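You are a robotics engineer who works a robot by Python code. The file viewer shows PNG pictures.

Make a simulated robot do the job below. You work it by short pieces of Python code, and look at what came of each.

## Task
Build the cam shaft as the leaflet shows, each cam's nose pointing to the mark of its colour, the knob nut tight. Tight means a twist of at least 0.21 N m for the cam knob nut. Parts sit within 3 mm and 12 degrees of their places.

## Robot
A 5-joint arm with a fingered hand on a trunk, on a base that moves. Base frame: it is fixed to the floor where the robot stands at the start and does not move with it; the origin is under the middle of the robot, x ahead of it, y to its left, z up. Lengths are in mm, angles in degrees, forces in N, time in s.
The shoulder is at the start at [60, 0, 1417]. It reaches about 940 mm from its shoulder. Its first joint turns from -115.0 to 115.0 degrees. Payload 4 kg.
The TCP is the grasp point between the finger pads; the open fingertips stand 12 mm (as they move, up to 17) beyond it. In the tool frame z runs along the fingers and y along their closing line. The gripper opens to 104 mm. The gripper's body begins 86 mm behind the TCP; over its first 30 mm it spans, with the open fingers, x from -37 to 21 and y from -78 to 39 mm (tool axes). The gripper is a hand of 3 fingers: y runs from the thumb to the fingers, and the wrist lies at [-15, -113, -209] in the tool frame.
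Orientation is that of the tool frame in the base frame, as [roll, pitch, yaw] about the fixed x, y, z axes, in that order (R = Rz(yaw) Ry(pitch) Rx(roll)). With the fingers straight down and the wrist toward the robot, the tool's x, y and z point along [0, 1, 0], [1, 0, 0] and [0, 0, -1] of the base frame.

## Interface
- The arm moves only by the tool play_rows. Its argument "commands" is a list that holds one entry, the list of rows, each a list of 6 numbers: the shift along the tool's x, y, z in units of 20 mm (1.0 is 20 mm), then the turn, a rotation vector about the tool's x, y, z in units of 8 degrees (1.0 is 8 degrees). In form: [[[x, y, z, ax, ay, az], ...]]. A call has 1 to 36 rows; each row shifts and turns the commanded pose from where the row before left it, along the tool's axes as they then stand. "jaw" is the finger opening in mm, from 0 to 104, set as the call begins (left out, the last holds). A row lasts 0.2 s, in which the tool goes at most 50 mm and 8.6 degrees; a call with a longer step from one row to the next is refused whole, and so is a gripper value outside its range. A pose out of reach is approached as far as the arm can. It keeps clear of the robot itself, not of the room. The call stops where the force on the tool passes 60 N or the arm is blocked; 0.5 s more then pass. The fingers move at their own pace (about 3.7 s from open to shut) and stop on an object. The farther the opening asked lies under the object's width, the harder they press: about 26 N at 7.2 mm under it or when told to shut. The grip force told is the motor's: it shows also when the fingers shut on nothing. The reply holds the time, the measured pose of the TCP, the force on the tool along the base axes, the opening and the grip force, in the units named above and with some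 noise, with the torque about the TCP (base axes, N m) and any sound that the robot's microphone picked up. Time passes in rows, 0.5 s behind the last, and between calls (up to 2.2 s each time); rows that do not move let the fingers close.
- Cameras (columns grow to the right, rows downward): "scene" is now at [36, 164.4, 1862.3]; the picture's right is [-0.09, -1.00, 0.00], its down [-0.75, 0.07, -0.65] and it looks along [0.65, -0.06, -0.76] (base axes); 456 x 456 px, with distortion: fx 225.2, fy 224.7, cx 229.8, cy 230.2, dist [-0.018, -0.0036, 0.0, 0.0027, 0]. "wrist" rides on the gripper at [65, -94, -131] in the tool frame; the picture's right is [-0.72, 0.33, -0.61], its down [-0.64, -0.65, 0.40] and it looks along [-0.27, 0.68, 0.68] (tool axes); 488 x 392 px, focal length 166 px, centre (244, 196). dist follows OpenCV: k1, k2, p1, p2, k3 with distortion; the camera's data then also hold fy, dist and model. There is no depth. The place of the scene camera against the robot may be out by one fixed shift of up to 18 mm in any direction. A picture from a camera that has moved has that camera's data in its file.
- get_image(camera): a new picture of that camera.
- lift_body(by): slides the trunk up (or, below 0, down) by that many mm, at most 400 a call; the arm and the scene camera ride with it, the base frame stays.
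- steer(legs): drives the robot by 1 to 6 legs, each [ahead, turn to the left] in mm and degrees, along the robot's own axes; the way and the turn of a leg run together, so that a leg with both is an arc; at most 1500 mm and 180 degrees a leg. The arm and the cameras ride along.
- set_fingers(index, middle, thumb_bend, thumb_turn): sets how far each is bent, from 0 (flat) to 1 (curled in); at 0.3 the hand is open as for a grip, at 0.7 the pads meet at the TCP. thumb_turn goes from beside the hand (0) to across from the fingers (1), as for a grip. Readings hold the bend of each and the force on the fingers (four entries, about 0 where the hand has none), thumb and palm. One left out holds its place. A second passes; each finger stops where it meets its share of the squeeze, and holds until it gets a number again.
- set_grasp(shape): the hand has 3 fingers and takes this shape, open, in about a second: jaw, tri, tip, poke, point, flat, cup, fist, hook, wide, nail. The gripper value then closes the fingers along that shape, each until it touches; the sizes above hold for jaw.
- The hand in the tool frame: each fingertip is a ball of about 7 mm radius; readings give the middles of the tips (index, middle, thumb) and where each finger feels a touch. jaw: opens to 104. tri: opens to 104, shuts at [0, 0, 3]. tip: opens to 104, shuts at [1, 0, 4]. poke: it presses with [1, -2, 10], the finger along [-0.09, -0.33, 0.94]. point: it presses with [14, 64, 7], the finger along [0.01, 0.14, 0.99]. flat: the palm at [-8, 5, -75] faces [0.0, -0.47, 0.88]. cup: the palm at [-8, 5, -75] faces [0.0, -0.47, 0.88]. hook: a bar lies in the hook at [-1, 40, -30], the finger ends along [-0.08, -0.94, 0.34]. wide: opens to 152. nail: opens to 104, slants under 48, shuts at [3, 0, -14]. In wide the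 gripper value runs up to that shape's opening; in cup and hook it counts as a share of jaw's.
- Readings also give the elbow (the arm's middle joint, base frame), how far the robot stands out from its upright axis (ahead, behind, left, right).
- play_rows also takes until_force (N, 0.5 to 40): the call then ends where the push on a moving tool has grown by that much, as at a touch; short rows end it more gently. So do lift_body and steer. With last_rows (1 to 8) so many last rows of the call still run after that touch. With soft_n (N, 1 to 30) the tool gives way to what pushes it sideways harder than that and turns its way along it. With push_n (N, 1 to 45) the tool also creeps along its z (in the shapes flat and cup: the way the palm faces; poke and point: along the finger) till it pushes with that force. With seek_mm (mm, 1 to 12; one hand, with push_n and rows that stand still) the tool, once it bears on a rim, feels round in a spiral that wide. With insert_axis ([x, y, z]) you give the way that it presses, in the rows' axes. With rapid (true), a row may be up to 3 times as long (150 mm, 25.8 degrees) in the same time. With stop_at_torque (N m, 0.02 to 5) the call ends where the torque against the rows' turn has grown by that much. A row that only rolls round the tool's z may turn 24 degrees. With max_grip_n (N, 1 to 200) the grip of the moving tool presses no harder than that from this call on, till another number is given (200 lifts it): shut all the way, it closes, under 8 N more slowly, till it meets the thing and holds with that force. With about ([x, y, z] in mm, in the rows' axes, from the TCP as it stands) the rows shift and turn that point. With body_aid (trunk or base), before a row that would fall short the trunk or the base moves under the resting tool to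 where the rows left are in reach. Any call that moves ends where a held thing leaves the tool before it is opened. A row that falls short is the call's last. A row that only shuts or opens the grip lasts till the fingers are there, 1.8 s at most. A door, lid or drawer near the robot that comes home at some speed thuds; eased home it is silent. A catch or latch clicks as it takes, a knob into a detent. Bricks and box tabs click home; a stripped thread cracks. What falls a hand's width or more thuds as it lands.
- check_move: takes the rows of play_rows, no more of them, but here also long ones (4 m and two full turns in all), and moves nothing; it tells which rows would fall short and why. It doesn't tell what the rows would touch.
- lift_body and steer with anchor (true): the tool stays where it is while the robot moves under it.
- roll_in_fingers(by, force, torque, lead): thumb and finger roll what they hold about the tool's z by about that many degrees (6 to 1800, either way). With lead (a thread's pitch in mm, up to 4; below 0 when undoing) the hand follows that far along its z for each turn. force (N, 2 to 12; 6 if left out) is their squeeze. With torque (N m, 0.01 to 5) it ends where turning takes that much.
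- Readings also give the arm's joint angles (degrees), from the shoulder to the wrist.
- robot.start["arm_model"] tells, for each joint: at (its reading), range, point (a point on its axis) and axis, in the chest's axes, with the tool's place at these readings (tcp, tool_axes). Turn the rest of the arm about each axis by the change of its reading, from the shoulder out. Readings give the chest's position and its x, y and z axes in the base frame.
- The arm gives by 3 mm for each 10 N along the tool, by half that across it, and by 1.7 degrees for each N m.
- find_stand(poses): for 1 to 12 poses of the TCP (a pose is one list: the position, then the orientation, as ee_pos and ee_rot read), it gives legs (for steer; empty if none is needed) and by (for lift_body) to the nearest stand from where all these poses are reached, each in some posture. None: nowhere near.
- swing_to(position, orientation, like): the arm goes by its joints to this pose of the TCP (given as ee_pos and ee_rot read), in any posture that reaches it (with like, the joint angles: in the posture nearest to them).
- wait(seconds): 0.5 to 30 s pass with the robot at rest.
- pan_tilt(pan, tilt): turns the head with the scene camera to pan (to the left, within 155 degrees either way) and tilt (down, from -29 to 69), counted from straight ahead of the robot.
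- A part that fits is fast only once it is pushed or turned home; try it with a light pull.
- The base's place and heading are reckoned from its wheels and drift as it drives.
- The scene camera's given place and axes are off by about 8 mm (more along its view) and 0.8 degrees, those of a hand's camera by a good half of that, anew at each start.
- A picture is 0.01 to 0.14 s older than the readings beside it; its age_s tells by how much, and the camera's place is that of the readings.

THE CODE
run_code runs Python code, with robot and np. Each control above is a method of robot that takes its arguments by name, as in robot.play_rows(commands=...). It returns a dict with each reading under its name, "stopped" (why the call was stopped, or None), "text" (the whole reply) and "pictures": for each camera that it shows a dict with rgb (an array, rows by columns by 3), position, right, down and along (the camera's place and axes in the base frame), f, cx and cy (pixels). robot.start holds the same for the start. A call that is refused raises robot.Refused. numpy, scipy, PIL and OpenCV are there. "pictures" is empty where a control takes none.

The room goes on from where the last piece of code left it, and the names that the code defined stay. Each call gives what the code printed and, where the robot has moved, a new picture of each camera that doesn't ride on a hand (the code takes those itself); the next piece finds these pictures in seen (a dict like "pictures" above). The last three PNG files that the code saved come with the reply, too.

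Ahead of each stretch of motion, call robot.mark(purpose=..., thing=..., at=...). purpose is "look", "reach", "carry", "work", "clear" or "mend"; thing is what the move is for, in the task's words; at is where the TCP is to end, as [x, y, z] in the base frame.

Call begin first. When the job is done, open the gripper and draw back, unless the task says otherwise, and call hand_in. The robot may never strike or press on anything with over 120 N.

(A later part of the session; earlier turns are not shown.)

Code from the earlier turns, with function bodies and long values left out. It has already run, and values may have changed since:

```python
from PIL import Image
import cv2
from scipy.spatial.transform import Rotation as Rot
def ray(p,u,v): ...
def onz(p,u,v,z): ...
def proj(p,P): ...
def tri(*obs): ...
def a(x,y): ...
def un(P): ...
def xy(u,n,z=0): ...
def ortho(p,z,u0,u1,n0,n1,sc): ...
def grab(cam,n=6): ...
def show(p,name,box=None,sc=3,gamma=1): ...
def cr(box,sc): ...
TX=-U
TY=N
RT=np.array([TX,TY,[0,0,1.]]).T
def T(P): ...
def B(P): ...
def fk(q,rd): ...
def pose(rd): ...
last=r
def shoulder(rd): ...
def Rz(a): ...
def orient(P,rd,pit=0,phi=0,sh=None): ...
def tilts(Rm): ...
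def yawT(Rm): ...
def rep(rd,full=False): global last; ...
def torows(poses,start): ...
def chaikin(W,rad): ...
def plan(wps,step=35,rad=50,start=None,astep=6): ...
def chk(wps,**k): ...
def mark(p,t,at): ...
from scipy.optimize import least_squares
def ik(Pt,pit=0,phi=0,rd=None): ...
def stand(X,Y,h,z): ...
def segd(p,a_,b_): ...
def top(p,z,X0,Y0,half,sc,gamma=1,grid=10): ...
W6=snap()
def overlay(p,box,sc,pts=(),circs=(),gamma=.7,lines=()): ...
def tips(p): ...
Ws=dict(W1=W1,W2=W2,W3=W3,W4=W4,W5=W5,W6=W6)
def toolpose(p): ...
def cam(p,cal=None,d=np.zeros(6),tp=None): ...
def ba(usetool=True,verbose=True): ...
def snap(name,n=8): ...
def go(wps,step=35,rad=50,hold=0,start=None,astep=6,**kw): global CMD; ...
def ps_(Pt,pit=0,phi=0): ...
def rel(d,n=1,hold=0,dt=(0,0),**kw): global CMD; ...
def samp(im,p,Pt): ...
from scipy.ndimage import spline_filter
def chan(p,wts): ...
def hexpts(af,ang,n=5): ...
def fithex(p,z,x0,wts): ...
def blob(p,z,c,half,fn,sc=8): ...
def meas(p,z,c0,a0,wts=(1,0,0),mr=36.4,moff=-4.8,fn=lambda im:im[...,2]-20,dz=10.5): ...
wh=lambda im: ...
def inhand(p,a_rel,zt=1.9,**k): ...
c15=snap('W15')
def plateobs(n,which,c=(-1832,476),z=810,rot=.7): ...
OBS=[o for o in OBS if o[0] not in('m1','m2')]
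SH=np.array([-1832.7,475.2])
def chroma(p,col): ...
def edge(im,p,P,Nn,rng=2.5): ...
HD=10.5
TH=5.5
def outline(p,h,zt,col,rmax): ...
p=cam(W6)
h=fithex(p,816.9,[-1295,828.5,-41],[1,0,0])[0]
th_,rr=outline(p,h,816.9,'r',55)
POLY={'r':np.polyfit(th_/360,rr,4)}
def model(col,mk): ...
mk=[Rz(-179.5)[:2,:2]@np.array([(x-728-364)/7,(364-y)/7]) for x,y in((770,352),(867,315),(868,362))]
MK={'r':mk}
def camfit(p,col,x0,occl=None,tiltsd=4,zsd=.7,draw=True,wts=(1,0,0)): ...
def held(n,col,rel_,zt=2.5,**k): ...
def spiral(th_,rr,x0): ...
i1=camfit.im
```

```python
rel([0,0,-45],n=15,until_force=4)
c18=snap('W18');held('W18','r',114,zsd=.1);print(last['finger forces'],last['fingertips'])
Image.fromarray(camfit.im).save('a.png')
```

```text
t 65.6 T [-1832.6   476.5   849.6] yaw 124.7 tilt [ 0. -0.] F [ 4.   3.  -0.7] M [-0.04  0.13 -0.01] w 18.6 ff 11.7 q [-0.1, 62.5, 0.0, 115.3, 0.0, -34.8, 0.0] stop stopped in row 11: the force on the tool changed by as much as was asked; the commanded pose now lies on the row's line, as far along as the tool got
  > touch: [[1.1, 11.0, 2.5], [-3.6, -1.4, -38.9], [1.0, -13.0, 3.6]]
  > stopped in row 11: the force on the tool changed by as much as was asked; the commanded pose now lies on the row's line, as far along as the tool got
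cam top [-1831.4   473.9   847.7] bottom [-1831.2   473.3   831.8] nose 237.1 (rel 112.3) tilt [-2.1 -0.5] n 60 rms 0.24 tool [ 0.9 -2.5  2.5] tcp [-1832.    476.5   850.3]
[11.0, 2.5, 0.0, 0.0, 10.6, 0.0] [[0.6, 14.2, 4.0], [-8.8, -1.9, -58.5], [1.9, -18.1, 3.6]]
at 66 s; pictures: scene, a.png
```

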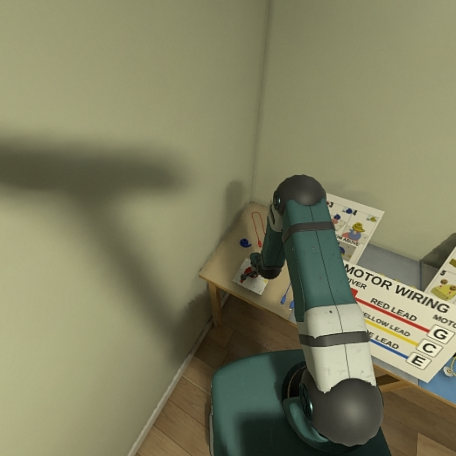

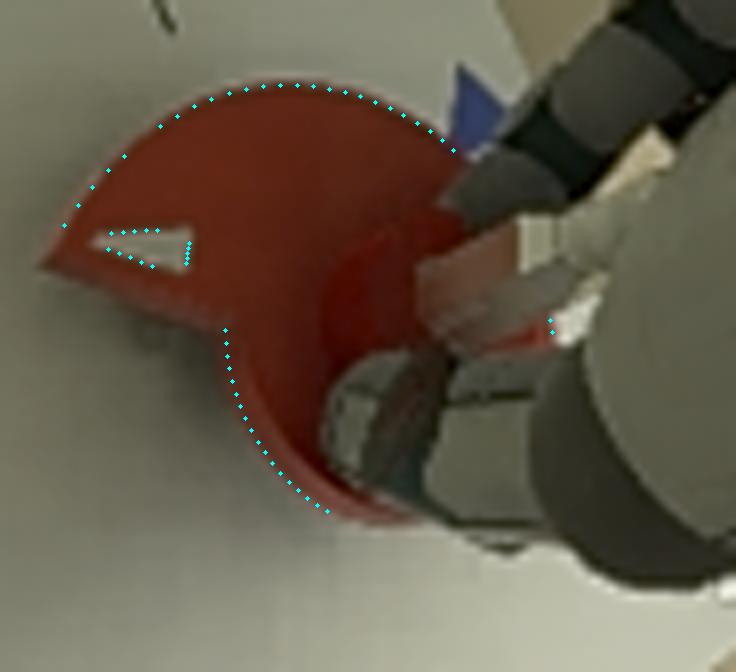

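```python
mark('clear','red cam',[-1829,478,915])
P,Rm=pose(last);Rm=orient(P,last)
Q=P+B([2.6,1.8,0])
rep(robot.play_rows(commands=[[[0.]*6]*2+torows([(Q,orient(Q,last))],(P,Rm))+[[0.]*6]],jaw=38))
print(last['finger forces'],last['fingertips'])
c19=snap('W19')
for z in(836,838,840,847):camfit(c19,'r',[*SH,z,240,0,0],zsd=.1)
show(c19,'a.png',(130,160,300,320),7,.7)
```

```text
t 68.1 T [-1833.6   474.1   853.7] yaw 124.3 tilt [-0.6  0.6] F [10.8  3.3  5.4] M [-0.1   0.41 -0.05] w 36.7 ff 0.2 q [-0.3, 62.2, 0.0, 115.9, 0.0, -35.6, 0.8] stop None
  > touch: [-, [-4.6, 0.9, -35.3], -]
[0.0, 10.7, 0.1, 0.1, 0.1, 0.1] [[0.2, 26.0, 4.5], [-10.0, -3.3, -43.2], [-0.4, -27.2, 3.2]]
cam top [-1831.3   475.7   836. ] bottom [-1831.6   475.5   820. ] nose 237.7 (rel 113.4) tilt [-0.9  1.2] n 65 rms 0.23 tool [-2.4 -0.1 17.3] tcp [-1833.1   474.4   853.3]
cam top [-1830.9   474.8   838. ] bottom [-1831.2   474.2   822. ] nose 237.8 (rel 113.5) tilt [-2.   0.9] n 65 rms 0.26 tool [-2.2 -1.1 15.3] tcp [-1833.1   474.4   853.3]
cam top [-1830.7   473.8   840. ] bottom [-1830.7   473.1   824. ] nose 237.8 (rel 113.5) tilt [-2.7  0. ] n 64 rms 0.29 tool [-1.8 -2.  13.3] tcp [-1833.1   474.4   853.3]
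cam top [-1829.8   470.2   847. ] bottom [-1829.2   468.8   831. ] nose 237.6 (rel 113.3) tilt [-5.  -2.5] n 64 rms 0.45 tool [-0.4 -5.4  6.3] tcp [-1833.1   474.4   853.3]
at 68 s; pictures: scene, a.png
```

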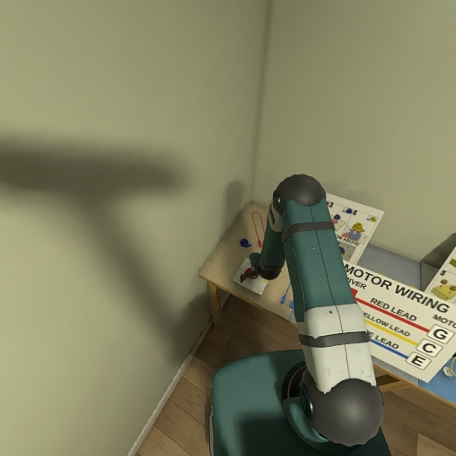

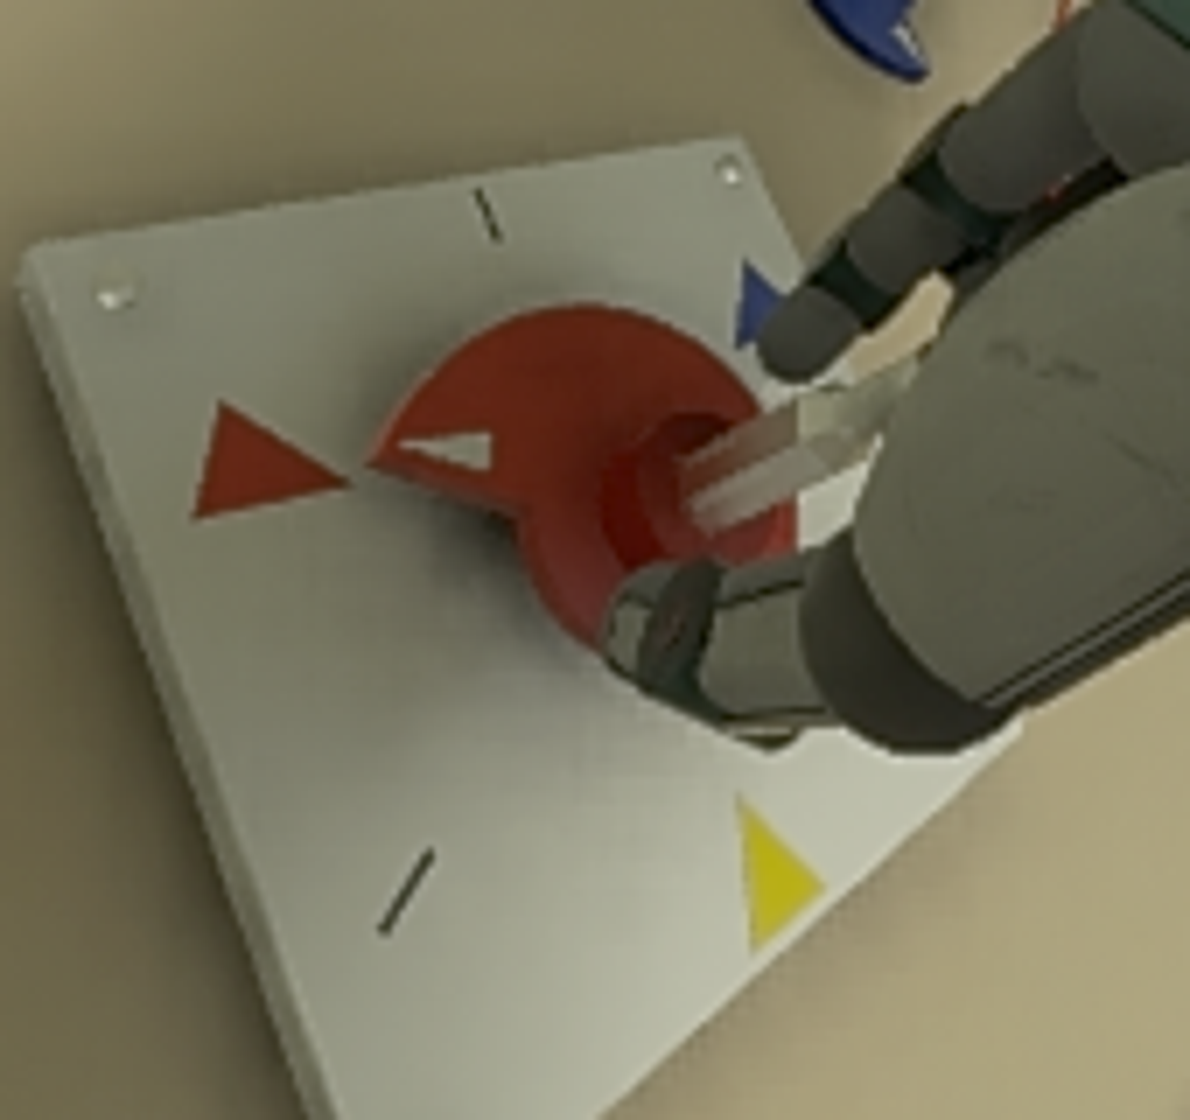

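```python
mark('reach','blue cam',[-1954.8,629.7,818.5])
go([[Q@TX,Q@TY,925],[-1954.8,629.7,895],[-1954.8,629.7,838]],step=25,rad=30,start=(Q,orient(Q,last)),jaw=36)
c20=snap('W20');print(T(c20['tp'][0]))
print(fithex(c20,816.9,[-1954.8,629.7,8],[0,0,1]))
Image.fromarray(np.hstack([top(c20,816.9,-1950,630,50,7,.6),top(c15,806.4,-1950,630,50,7,.6)])).save('a.png')
show(c20,'b.png',None,3,.7)
```

```text
t 71.4 T [-1954.6   628.8   838.6] yaw 125.7 tilt [-0.   0.2] F [-0.5  0.7  0.4] M [ 0.02  0.02 -0.04] w 35.6 ff 0.0 q [-1.3, 77.8, 0.0, 68.9, 0.0, -3.6, 0.3] stop None
[-1954.355   628.772   838.702]
(array([-1953.802,   630.663,     3.571,    11.581]), np.float64(-0.82))
at 71 s; pictures: scene, a.png, b.png
```

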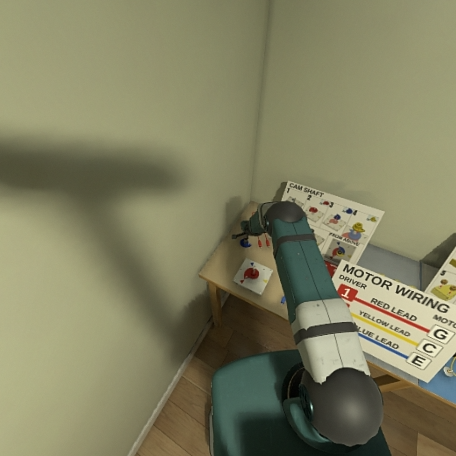

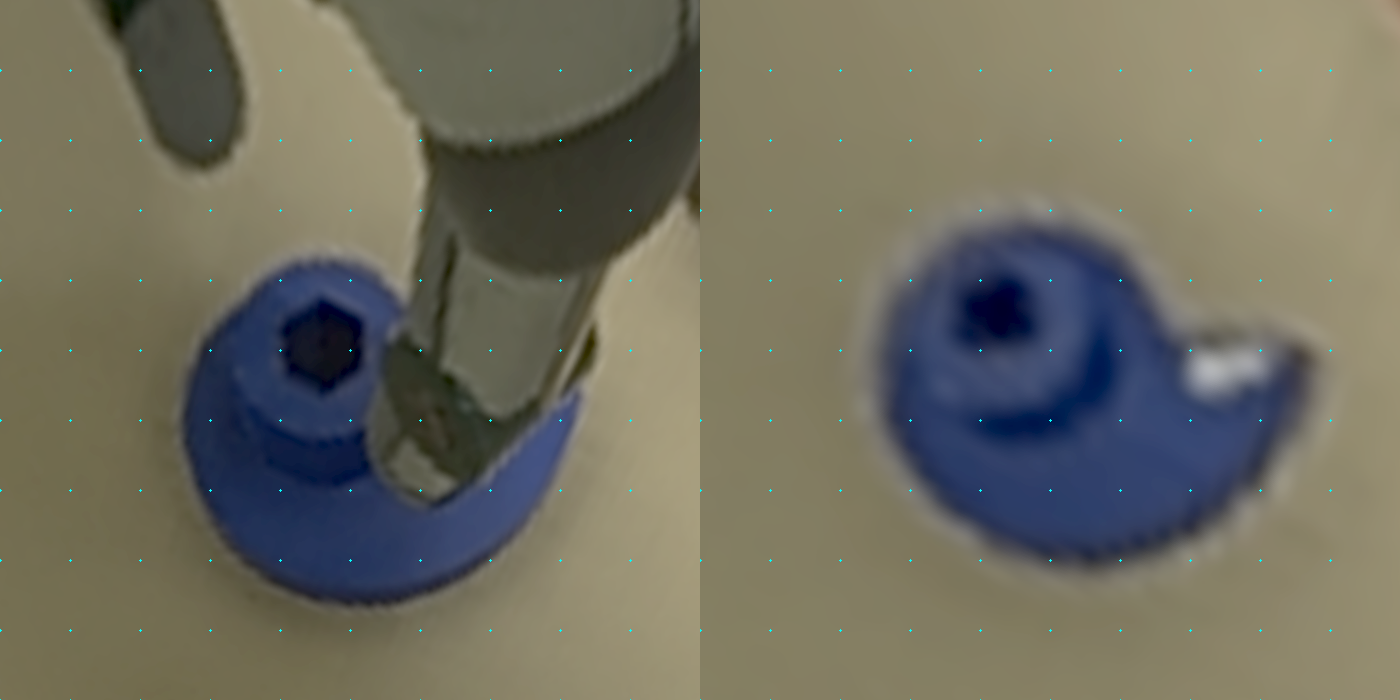

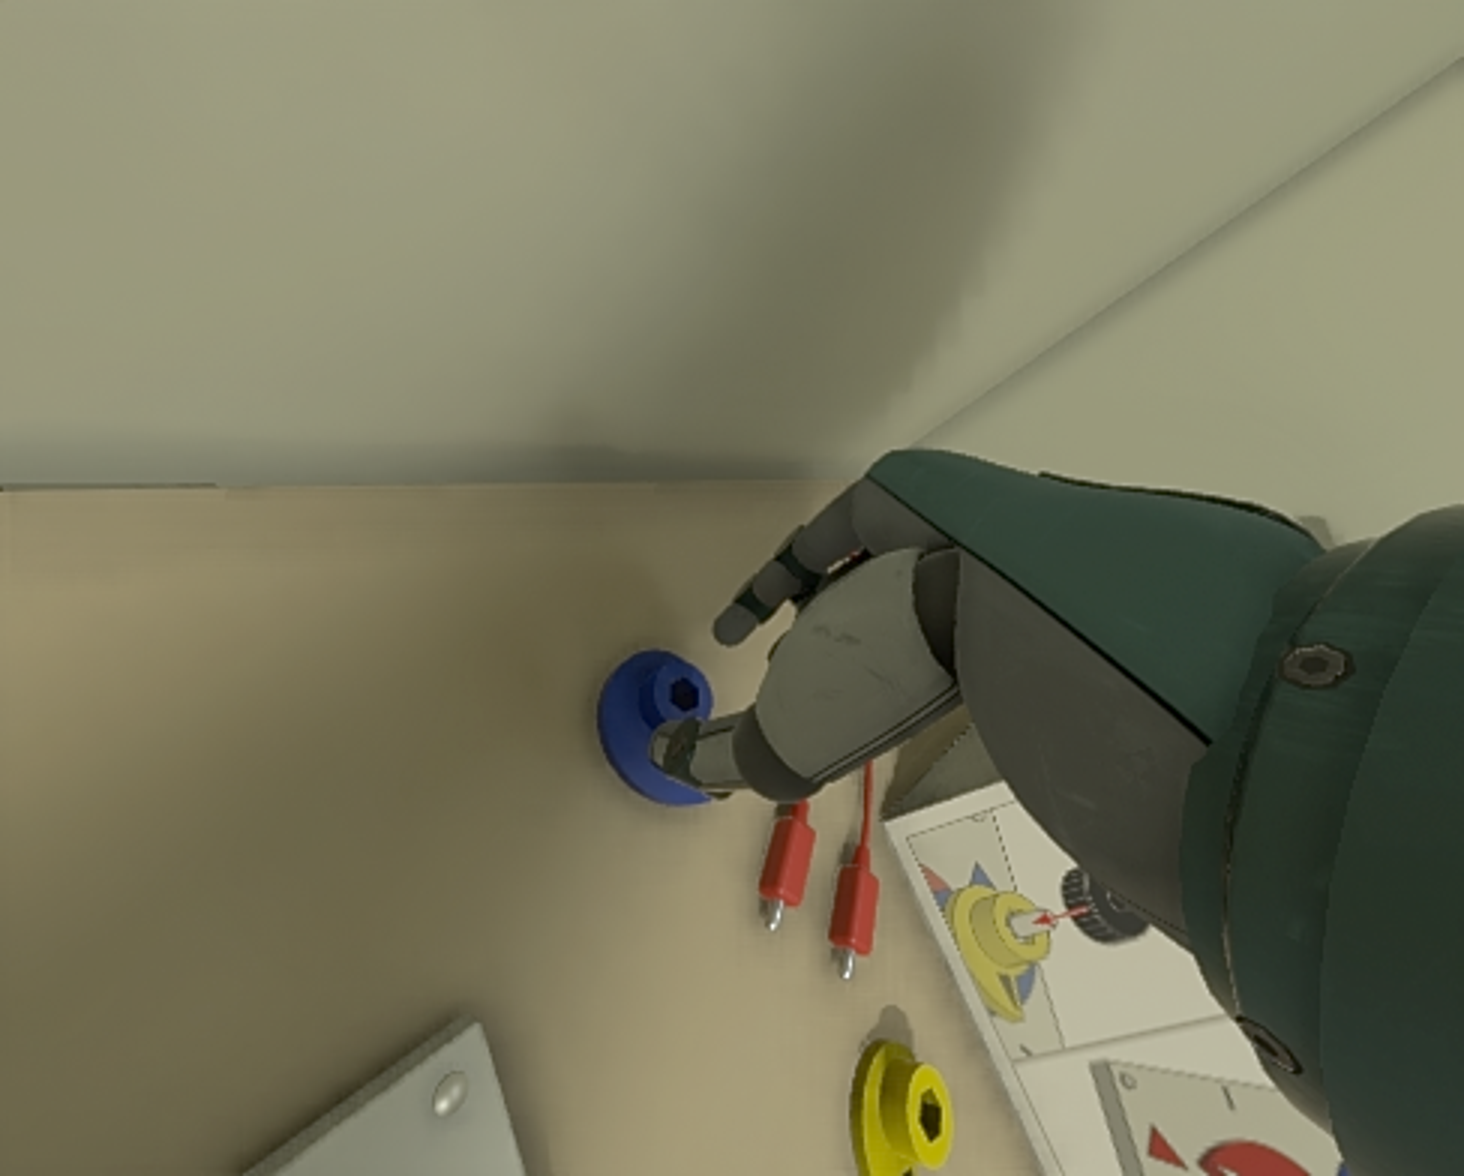

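```python
rel([.5,1.5,-24],n=8,until_force=2)
zb=T(pose(last)[0])[2]
assert 814<zb<820
mark('work','blue cam',[-1953.8,630.5,zb+.7])
rel([0,0,.7],jaw=31)
rep(robot.roll_in_fingers(by=-73,force=4));print(last['fingertips'],last.get('fingers rolled'))
c21=snap('W21');print(T(c21['tp'][0]))
Image.fromarray(np.hstack([top(c21,zb-.6,-1954,635,50,7,.6),top(c21,zb-11.1,-1954,635,50,7,.6)])).save('a.png')
```

```text
t 73.6 T [-1953.7   630.2   817.8] yaw 125.6 tilt [0.1 0.2] F [-0.5 -0.8  1.1] M [-0.03 -0.01 -0.02] w 35.2 ff 0.1 q [-1.1, 81.1, 0.0, 65.9, 0.0, -3.8, 0.2] stop stopped in row 8: the force on the tool changed by as much as was asked; the commanded pose now lies on the row's line, as far along as the tool got
  > touch: [-, -, [4.8, -29.8, 11.8]]
  > stopped in row 8: the force on the tool changed by as much as was asked; the commanded pose now lies on the row's line, as far along as the tool got
t 74.5 T [-1952.3   630.2   818.5] yaw 125.6 tilt [-0.   0.2] F [-0.2 -0.3  0.2] M [0.   0.02 0.01] w 30.2 ff 0.0 q [-1.1, 80.9, 0.0, 66.1, 0.0, -4.0, 0.1] stop None
t 83.7 T [-1952.3   630.2   818.5] yaw 125.6 tilt [-0.   0.2] F [-0.3  0.2 -0.5] M [-0.02  0.02 -0.01] w 30.6 ff 0.0 q [-1.1, 80.9, 0.0, 66.1, 0.0, -4.0, 0.1] stop None
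  > mean force: [-0.18, 0.05, 0.08]
  > strokes: 3
[[0.5, 21.8, 3.0], [-7.6, -2.9, -46.9], [-1.2, -22.6, 2.2]] -71.0
[-1952.663   630.391   818.706]
at 84 s; pictures: scene, a.png
```

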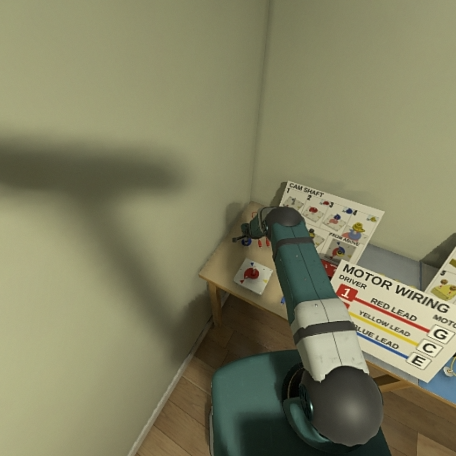

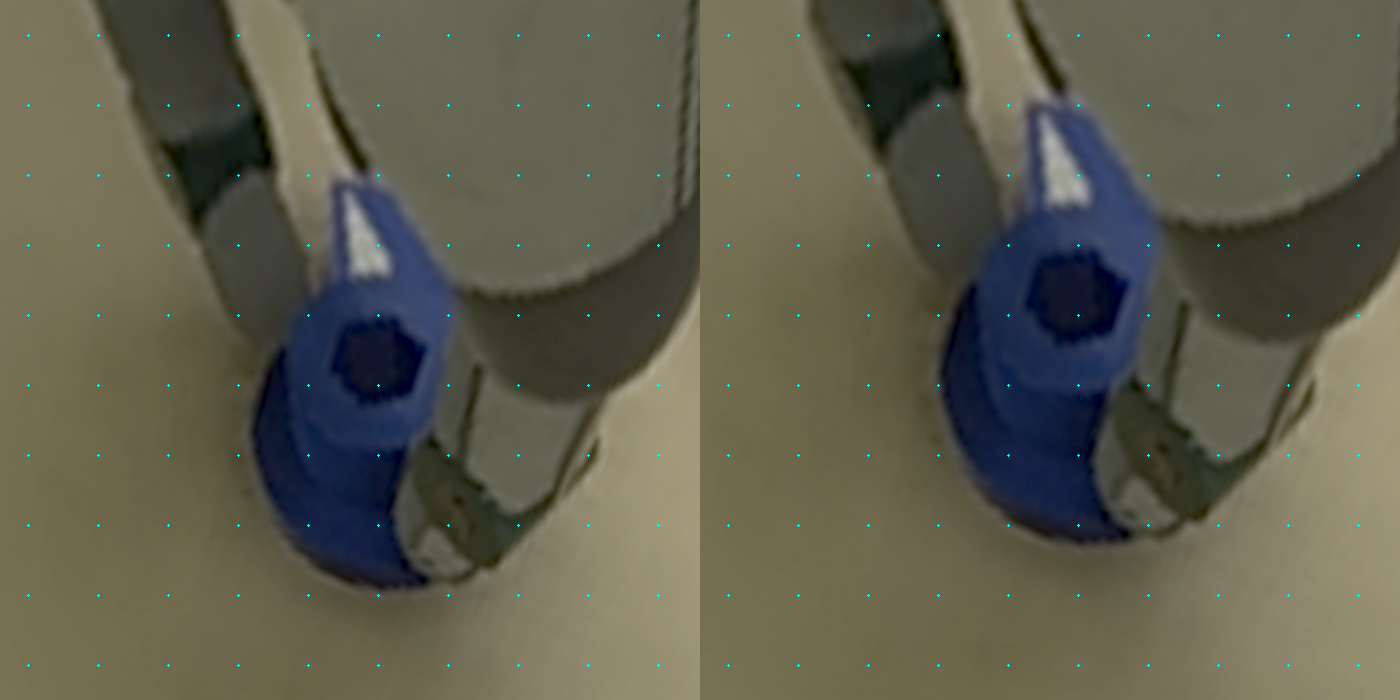

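```python
ZT=816.9
h20=fithex(c20,ZT,[-1953.8,630.7,3.5],[0,0,1])[0]
th_,rr=outline(c20,h20,ZT,'b',48);print(rr)
ok=(th_>150)&(th_<345)
o=least_squares(lambda x:x[0]+(x[1]-x[0])*(th_[ok]/360)**2.665-rr[ok],[18,41],loss='cauchy',f_scale=.4);print(o.x)
tt=np.linspace(0,1,50);POLY['b']=np.polyfit(tt,o.x[0]+(o.x[1]-o.x[0])*tt**2.665,4)
h21=fithex(c21,ZT,[-1950,633.7,97],[0,0,1]);print(h21)
MK['b']=[np.array(m)*o.x[1]/47.4 for m in MK['r']]
x=camfit(c21,'b',[*h21[0][:2],ZT,97,0,0],zsd=.1,tiltsd=.3,wts=(0,0,1))
Image.fromarray(camfit.im).save('a.png')
```

```text
[39.3 40.5 17.8 19.  20.5 22.7 14.6 16.  18.6 19.4 14.  14.  14.5 15.1
 20.3 20.3 20.1 19.9 19.4 18.9 18.6 18.7 18.9 19.  19.6 19.6 20.3 20.8
 21.1 21.  21.9 22.2 22.4 22.6 22.9 23.3 23.6 24.4 24.9 25.3 26.2 26.6
 27.2 27.9 28.4 29.  29.6 30.4 30.8 31.5 32.2 32.9 33.6 34.6 35.  35.9
 36.7 37.7]
[17.791 39.607]
(array([-1950.111,   633.807,   100.99 ,    12.128]), np.float64(-0.74))
cam top [-1950.4   633.6   816.9] bottom [-1950.4   633.5   800.9] nose 91.8 (rel 326.2) tilt [-0.2  0.1] n 53 rms 0.36 tool [-3.7  1.3  1.8] tcp [-1952.7   630.4   818.7]
at 84 s; pictures: a.png
```

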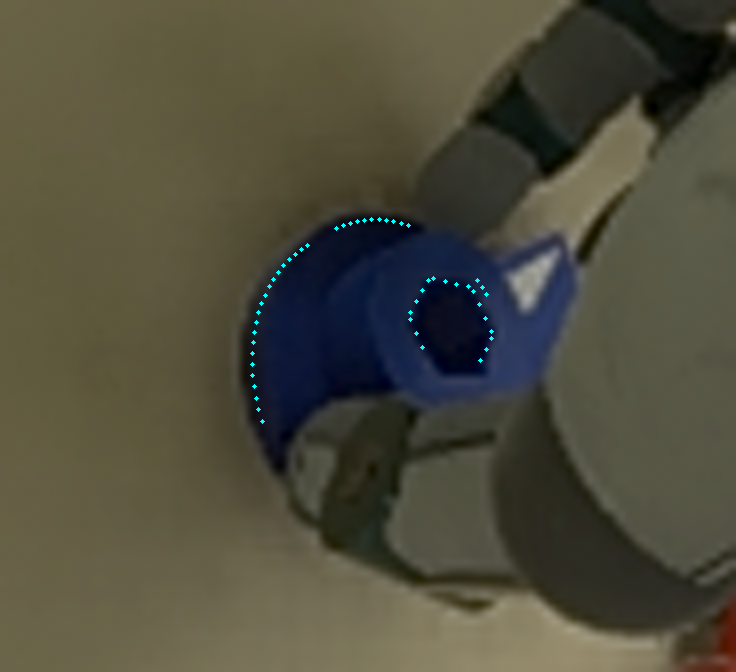

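```python
rel([2.2,3.3,0])
rep(robot.roll_in_fingers(by=-14,force=4));print(last['fingertips'],last.get('fingers rolled'))
c22=snap('W22');print(T(c22['tp'][0]))
h22=fithex(c22,ZT,[-1950,633.7,121],[0,0,1]);print(h22)
Image.fromarray(np.hstack([top(c22,ZT,-1954,635,50,7,.6),top(c22,ZT-HD,-1954,635,50,7,.6)])).save('a.png')
```

```text
t 84.3 T [-1950.6   633.8   818.5] yaw 125.6 tilt [-0.  -0.1] F [-0.1  0.9  0.1] M [-0.01  0.03  0.03] w 27.8 ff 0.0 q [-0.8, 81.2, 0.0, 65.5, 0.0, -3.6, -0.1] stop None
t 89.4 T [-1951.2   634.8   818.4] yaw 125.5 tilt [-0.  -0.1] F [-0.1 -0.7 -0.6] M [0.01 0.01 0.  ] w 31.2 ff 0.0 q [-0.8, 81.2, 0.0, 65.5, 0.0, -3.6, -0.1] stop None
  > mean force: [-0.07, -0.08, 0.25]
  > strokes: 1
[[0.0, 22.5, 3.7], [-8.8, -3.0, -47.1], [-1.7, -23.8, 2.7]] -11.0
[-1951.295   634.253   818.572]
(array([-1950.288,   636.407,   125.297,    11.919]), np.float64(-0.75))
at 89 s; pictures: scene, a.png
```

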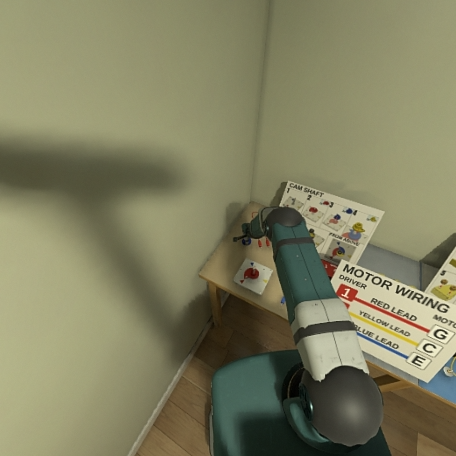

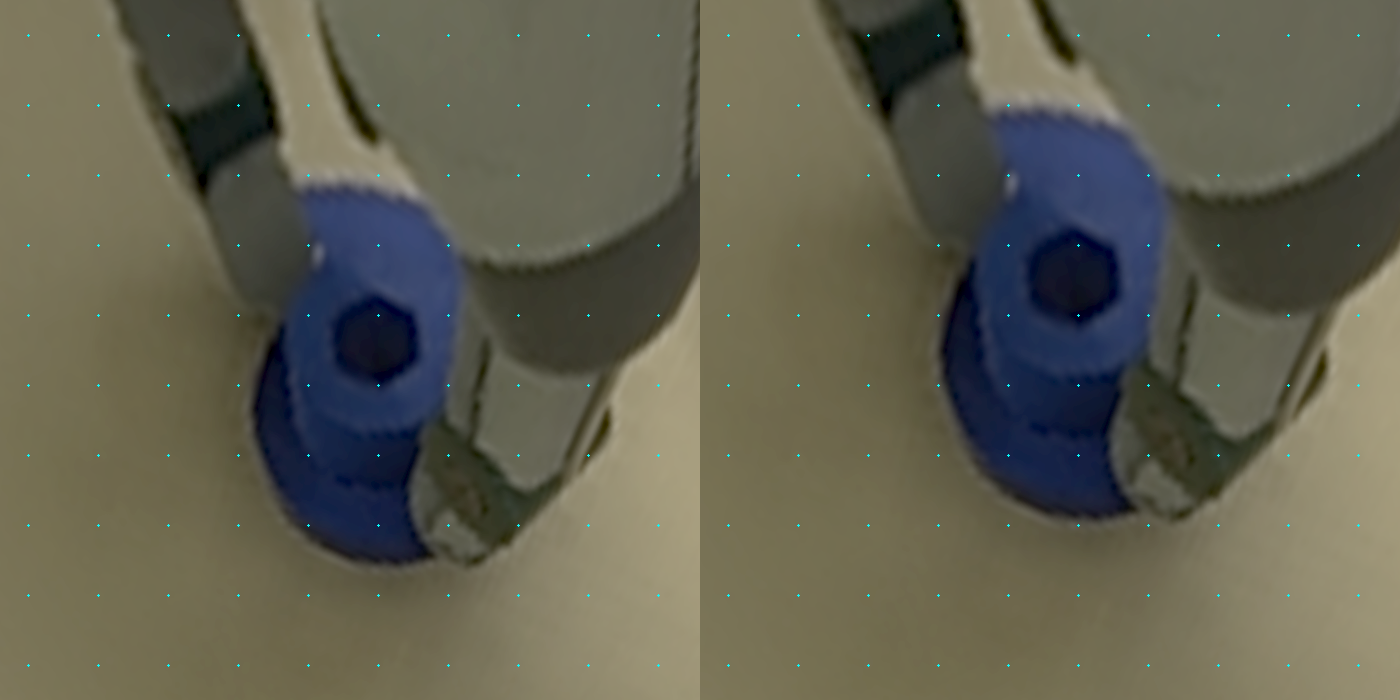

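```python
mark('reach','blue cam',[-1950.7,637.4,818.3])
rel([.7,3.0,-.2])
rep(robot.play_rows(commands=[[[0.]*6]*3],jaw=0,max_grip_n=10));print(last['fingertips'],last['finger forces'])
c23=snap('W23');print(T(c23['tp'][0]))
h23=fithex(c23,ZT,[-1950.3,636.4,124],[0,0,1]);print(h23)
ztb=T(c23['tp'][0])[2]-ZT
assert last['grip_width']>16
mark('carry','blue cam',[*SH,856])
t=T(c23['tp'][0])
go([[t[0],t[1],925],[SH[0]-.5,SH[1]+1.3,925],[SH[0]-.5,SH[1]+1.3,914]],step=22,rad=25,start=c23['tp'])
c24=snap('W24');t=T(c24['tp'][0]);print(t,ztb)
h24=fithex(c24,t[2]-ztb,[t[0]+.5,t[1]-1.3,123],[0,0,1]);print(h24)
held('W23','b',0,zt=ztb,zsd=.1,wts=(0,0,1));i1=camfit.im
held('W24','b',0,zt=ztb,zsd=.1,wts=(0,0,1))
Image.fromarray(np.hstack([i1,camfit.im])).save('a.png')
Image.fromarray(top(c24,813,-1830,475,90,6,.8)).save('b.png')
```

```text
t 89.9 T [-1951.7   637.5   819. ] yaw 125.5 tilt [ 0.1 -0.2] F [ 0.   0.8 -0.2] M [ 0.01 -0.01  0.01] w 31.3 ff 0.0 q [-0.6, 81.4, 0.0, 64.8, 0.0, -3.2, -0.3] stop None
t 91.6 T [-1951.7   637.4   818.9] yaw 125.5 tilt [-0.  -0.2] F [-0.4 -0.  -0.8] M [ 0.01  0.01 -0.01] w 19.0 ff 9.5 q [-0.6, 81.5, 0.0, 64.8, 0.0, -3.2, -0.3] stop None
  > mean force: [-0.13, -0.33, 0.32]
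  > touch: [[1.0, 10.9, 5.7], -, [-0.1, -13.0, 2.7]]
[[-0.1, 14.7, 3.9], [-7.9, -3.4, -54.6], [0.1, -19.0, 3.4]] [9.8, 0.1, 0.0, 0.0, 9.9, 0.0]
[-1951.345   637.732   818.924]
(array([-1951.62 ,   637.364,   122.703,    12.007]), np.float64(-0.75))
t 95.3 T [-1831.2   474.8   911.7] yaw 124.8 tilt [-0.3  0.1] F [-0.2 -0.1 -1.1] M [ 0.04 -0.    0.  ] w 19.1 ff 10.0 q [-0.2, 51.6, 0.0, 121.8, 0.0, -30.7, 0.1] stop None
  > touch: [[1.5, 10.7, 3.8], -, [-0.3, -13.0, 3.0]]
[-1831.326   474.679   912.105] 2.024424571281429
(array([-1831.248,   474.606,   133.548,    11.768]), np.float64(-0.53))
cam top [-1950.7   636.4   816.9] bottom [-1952.2   636.8   801. ] nose 108.6 (rel 343.1) tilt [1.2 5.1] n 42 rms 0.32 tool [ 0.3 -1.4  2. ] tcp [-1951.3   637.7   818.9]
cam top [-1832.5   475.3   910.1] bottom [-1832.3   474.3   894.1] nose 132.5 (rel 7.7) tilt [-3.9 -0.8] n 42 rms 0.29 tool [0.6 1.2 2. ] tcp [-1831.3   474.7   912.1]
at 95 s; pictures: scene, a.png, b.png
```

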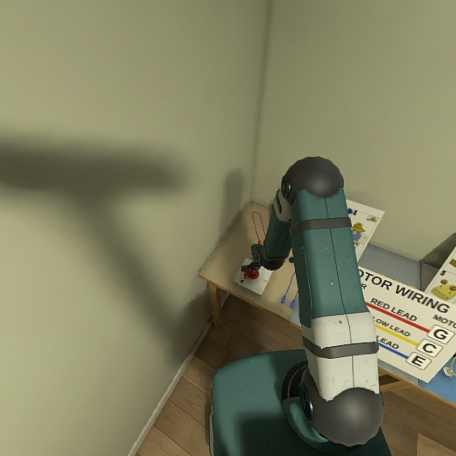

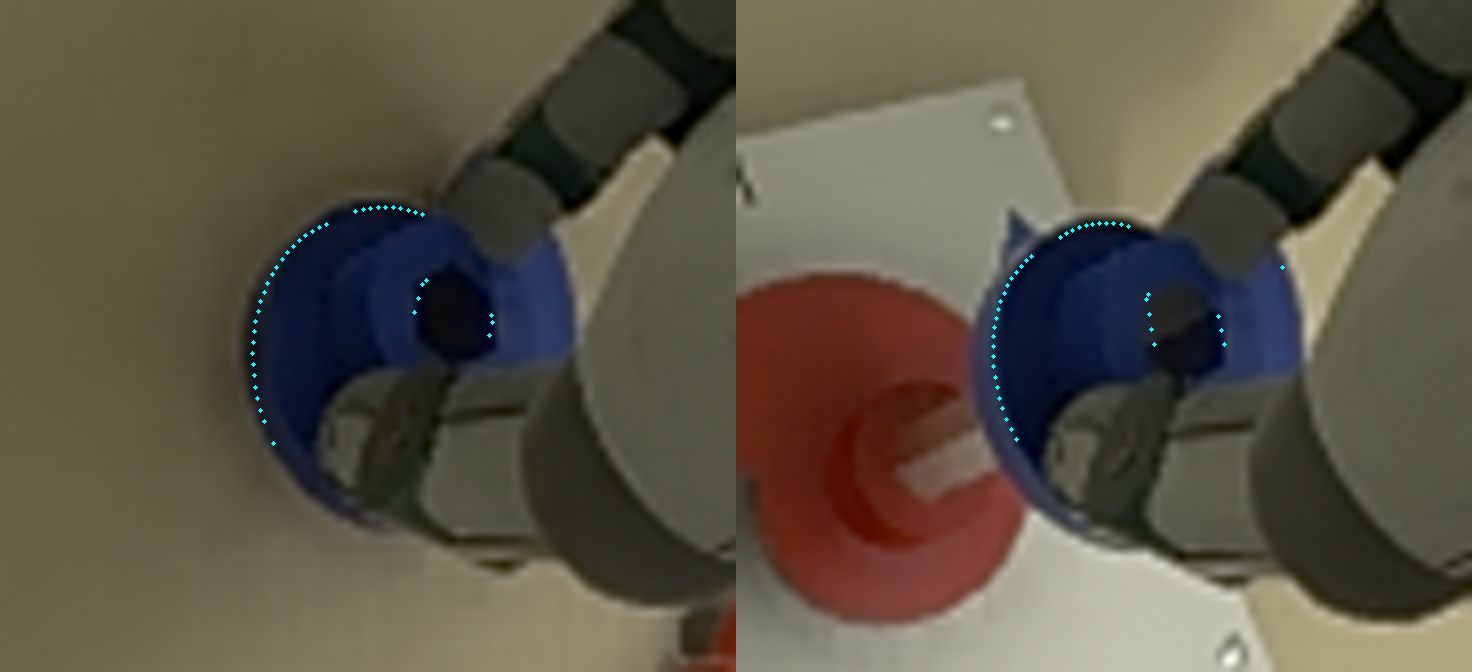

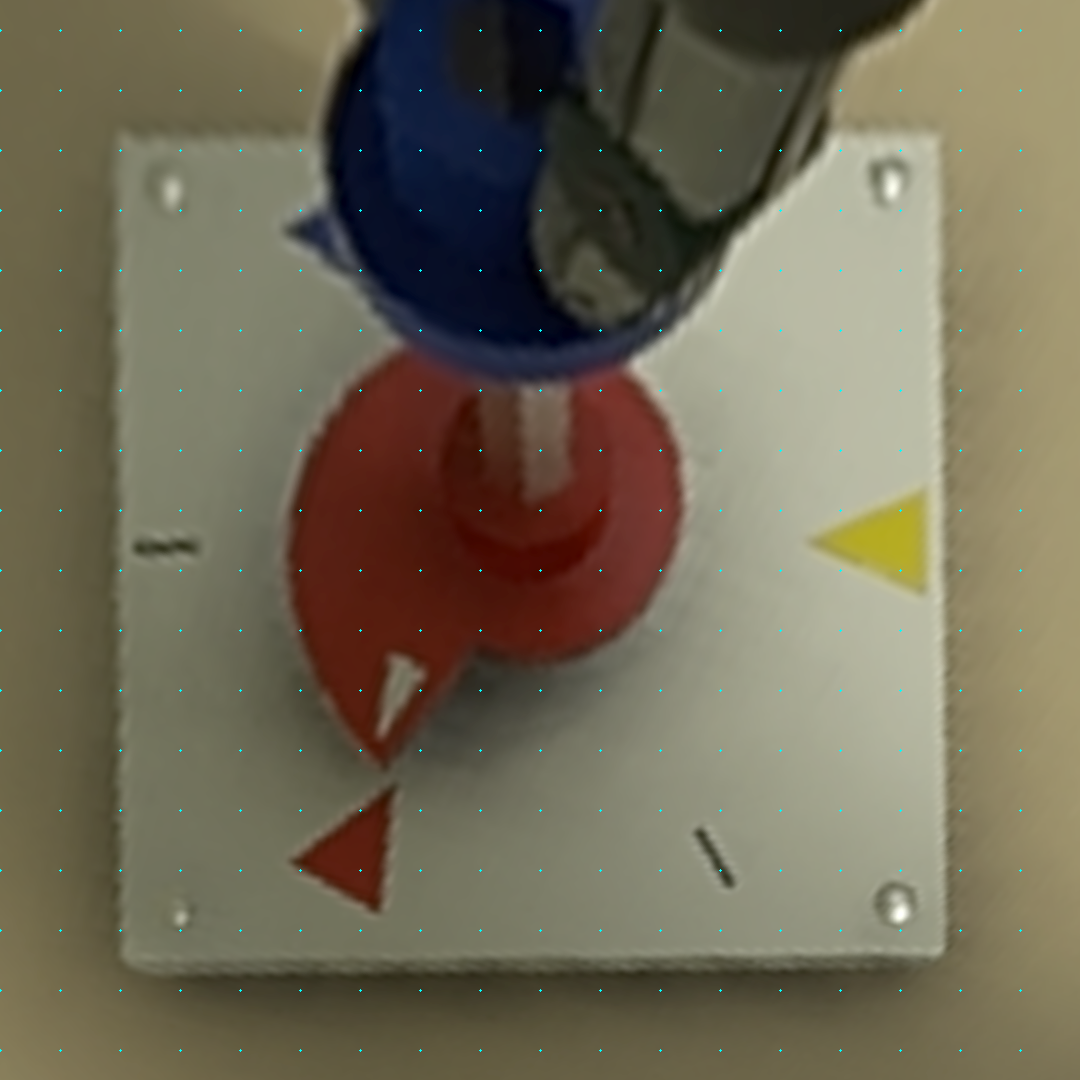

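```python
Ws['W24']['rgb']=grab('wrist',24)['rgb'];c24=cam(Ws['W24'])
ims=[]
for p,z,c_ in((c22,ZT,h22[0]),(c23,ZT,h23[0]),(c24,t[2]-ztb,h24[0])):
    im=top(p,z,c_[0],c_[1]+4,30,9,1,grid=0).astype(float);ims.append(np.clip(255*(im/110)**.6,0,255).astype(np.uint8))
Image.fromarray(np.hstack(ims)).save('a.png')
S24=grab('scene',24);show(S24,'b.png',(228,250,278,300),18,.6)
```

```text
at 95 s; pictures: a.png, b.png
```

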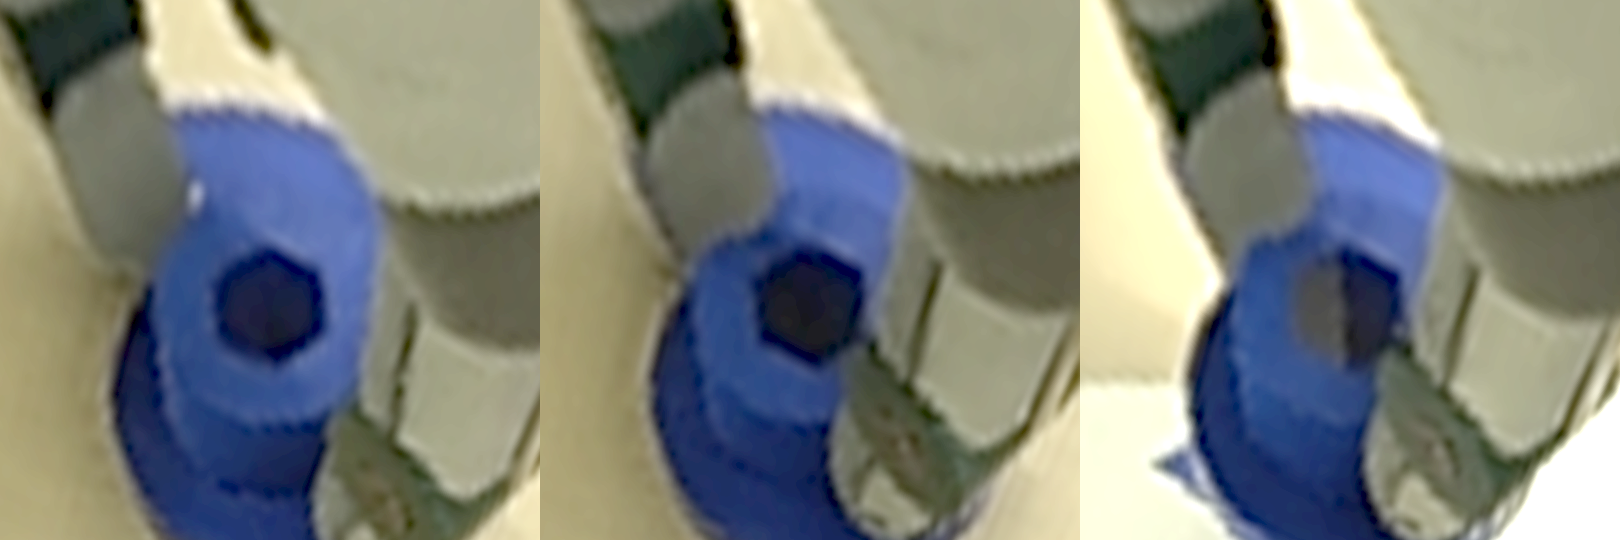

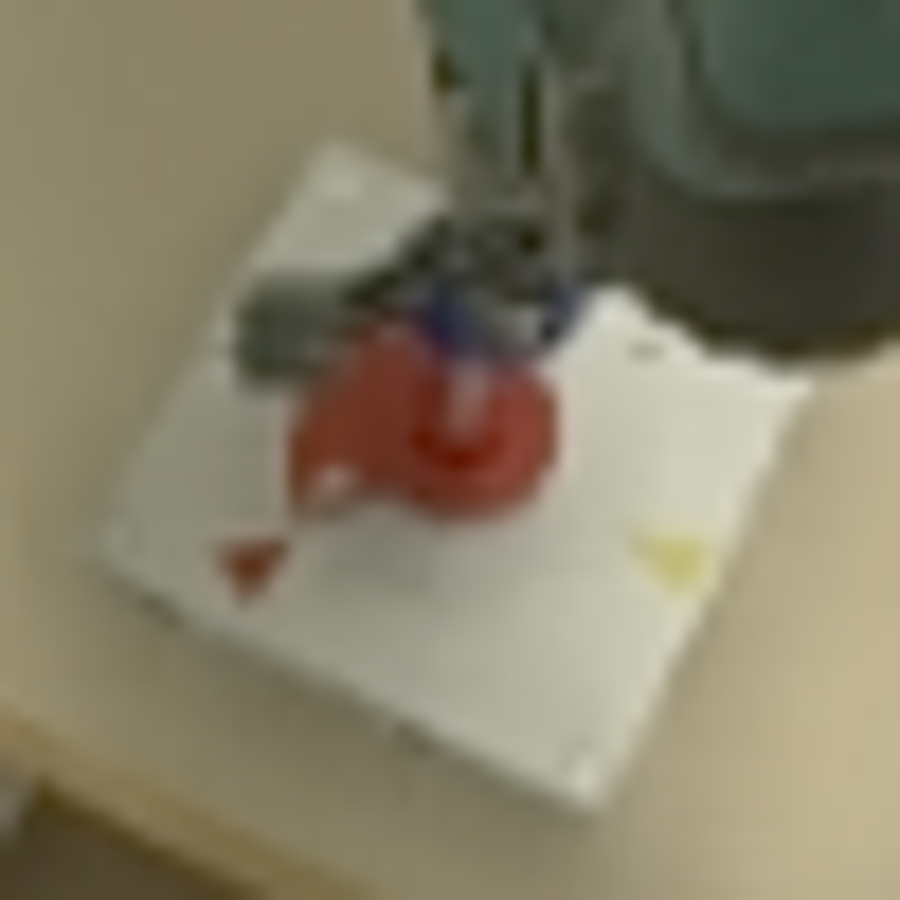

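```python
for ph in(-6,-3,3,6):print(ph,yawT(ps_([*SH,890],0,ph)[1]))
CMD=None
rel([-.5,.2,-8],n=3,until_force=3)
if not last['stopped']: rel([0,0,-27],n=14,until_force=4)
c25=snap('W25',16);t=T(c25['tp'][0]);print(t,last['finger forces'])
def bright(p,z,c_,half=30,sc=9,g=110):return np.clip(255*(top(p,z,c_[0],c_[1],half,sc,1,grid=0)/g)**.6,0,255).astype(np.uint8)
Image.fromarray(np.hstack([ims[2],bright(c25,t[2]-ztb,[t[0],t[1]+4])])).save('a.png')
```

```text
-6 133.61888680426088
-3 129.3161285539842
3 120.64131469815163
6 116.37864683940838
t 96.3 T [-1832.9   475.2   905.8] yaw 124.8 tilt [-0.3  0.1] F [ 1.  -0.1 -1. ] M [-0.    0.04  0.  ] w 19.1 ff 10.1 q [-0.3, 53.0, 0.0, 121.0, 0.0, -31.2, 0.2] stop None
  > touch: [[1.2, 10.5, 4.2], -, [0.0, -13.7, 3.4]]
t 99.5 T [-1833.8   476.6   878.6] yaw 124.8 tilt [-0.2  0.1] F [2.2 2.2 0.8] M [ 0.01  0.01 -0.01] w 19.2 ff 10.0 q [-0.2, 57.7, 0.0, 118.3, 0.0, -33.2, 0.1] stop None
  > touch: [[1.1, 11.8, 4.9], -, [0.0, -13.6, 3.1]]
[-1833.308   476.708   878.639] [11.9, 0.1, 0.0, 0.0, 9.1, 0.1]
at 99 s; pictures: scene, a.png
```

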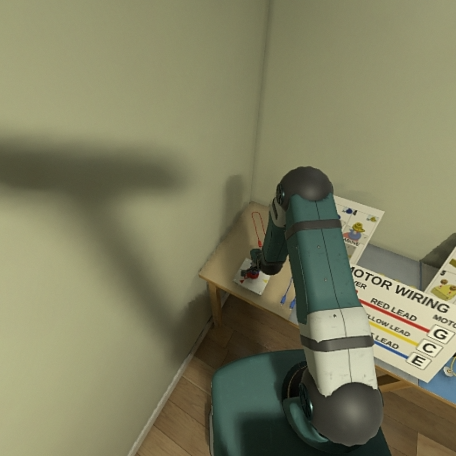

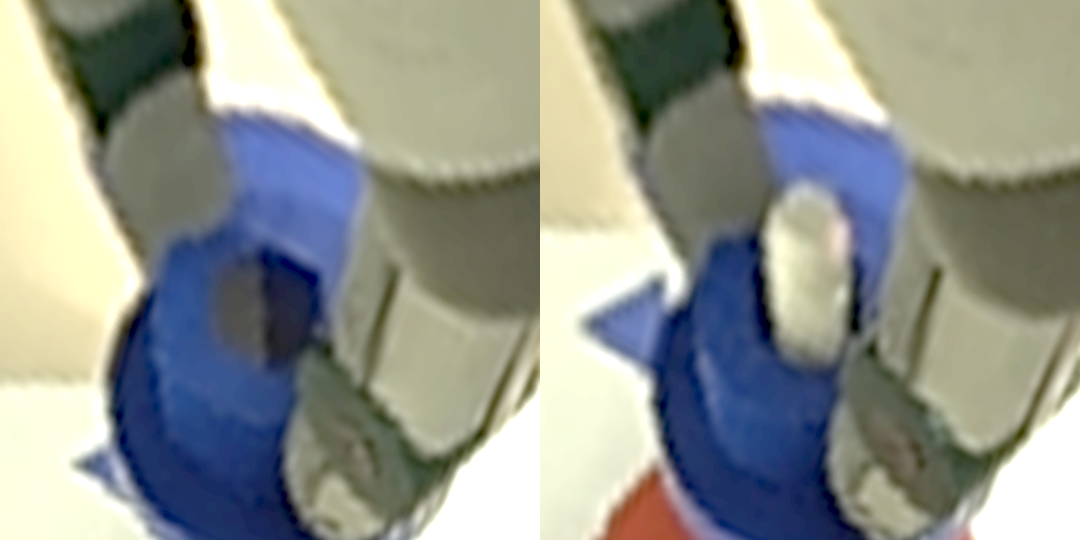

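```python
rel([1.0,.4,-3],n=1,until_force=5) if False else None
P,Rm=pose(last);Rm=orient(P,last)
L=[P+B([min(k,2)*.55,min(k,2)*.25,-3*k]) for k in range(1,11)]
rep(robot.play_rows(commands=[torows([(q,orient(q,last)) for q in L],(P,Rm))],until_force=5))
c26=snap('W26');print(T(c26['tp'][0]),last['finger forces'])
show(c26,'a.png',(130,160,300,320),7,.7)
```

```text
t 101.8 T [-1832.6   477.5   856.1] yaw 124.7 tilt [-0.2  0. ] F [-0.2  0.4  1.2] M [-0.02 -0.03  0.01] w 19.6 ff 9.9 q [-0.1, 61.5, 0.0, 116.1, 0.0, -34.8, 0.0] stop stopped in row 9: the force on the tool changed by as much as was asked; the commanded pose now lies on the row's line, as far along as the tool got
  > touch: [[0.1, 12.1, 5.0], -, [0.9, -14.2, 3.9]]
  > stopped in row 9: the force on the tool changed by as much as was asked; the commanded pose now lies on the row's line, as far along as the tool got
[-1832.546   476.866   856.319] [10.6, 0.0, 0.0, 0.0, 10.5, 0.0]
at 102 s; pictures: scene, a.png
```

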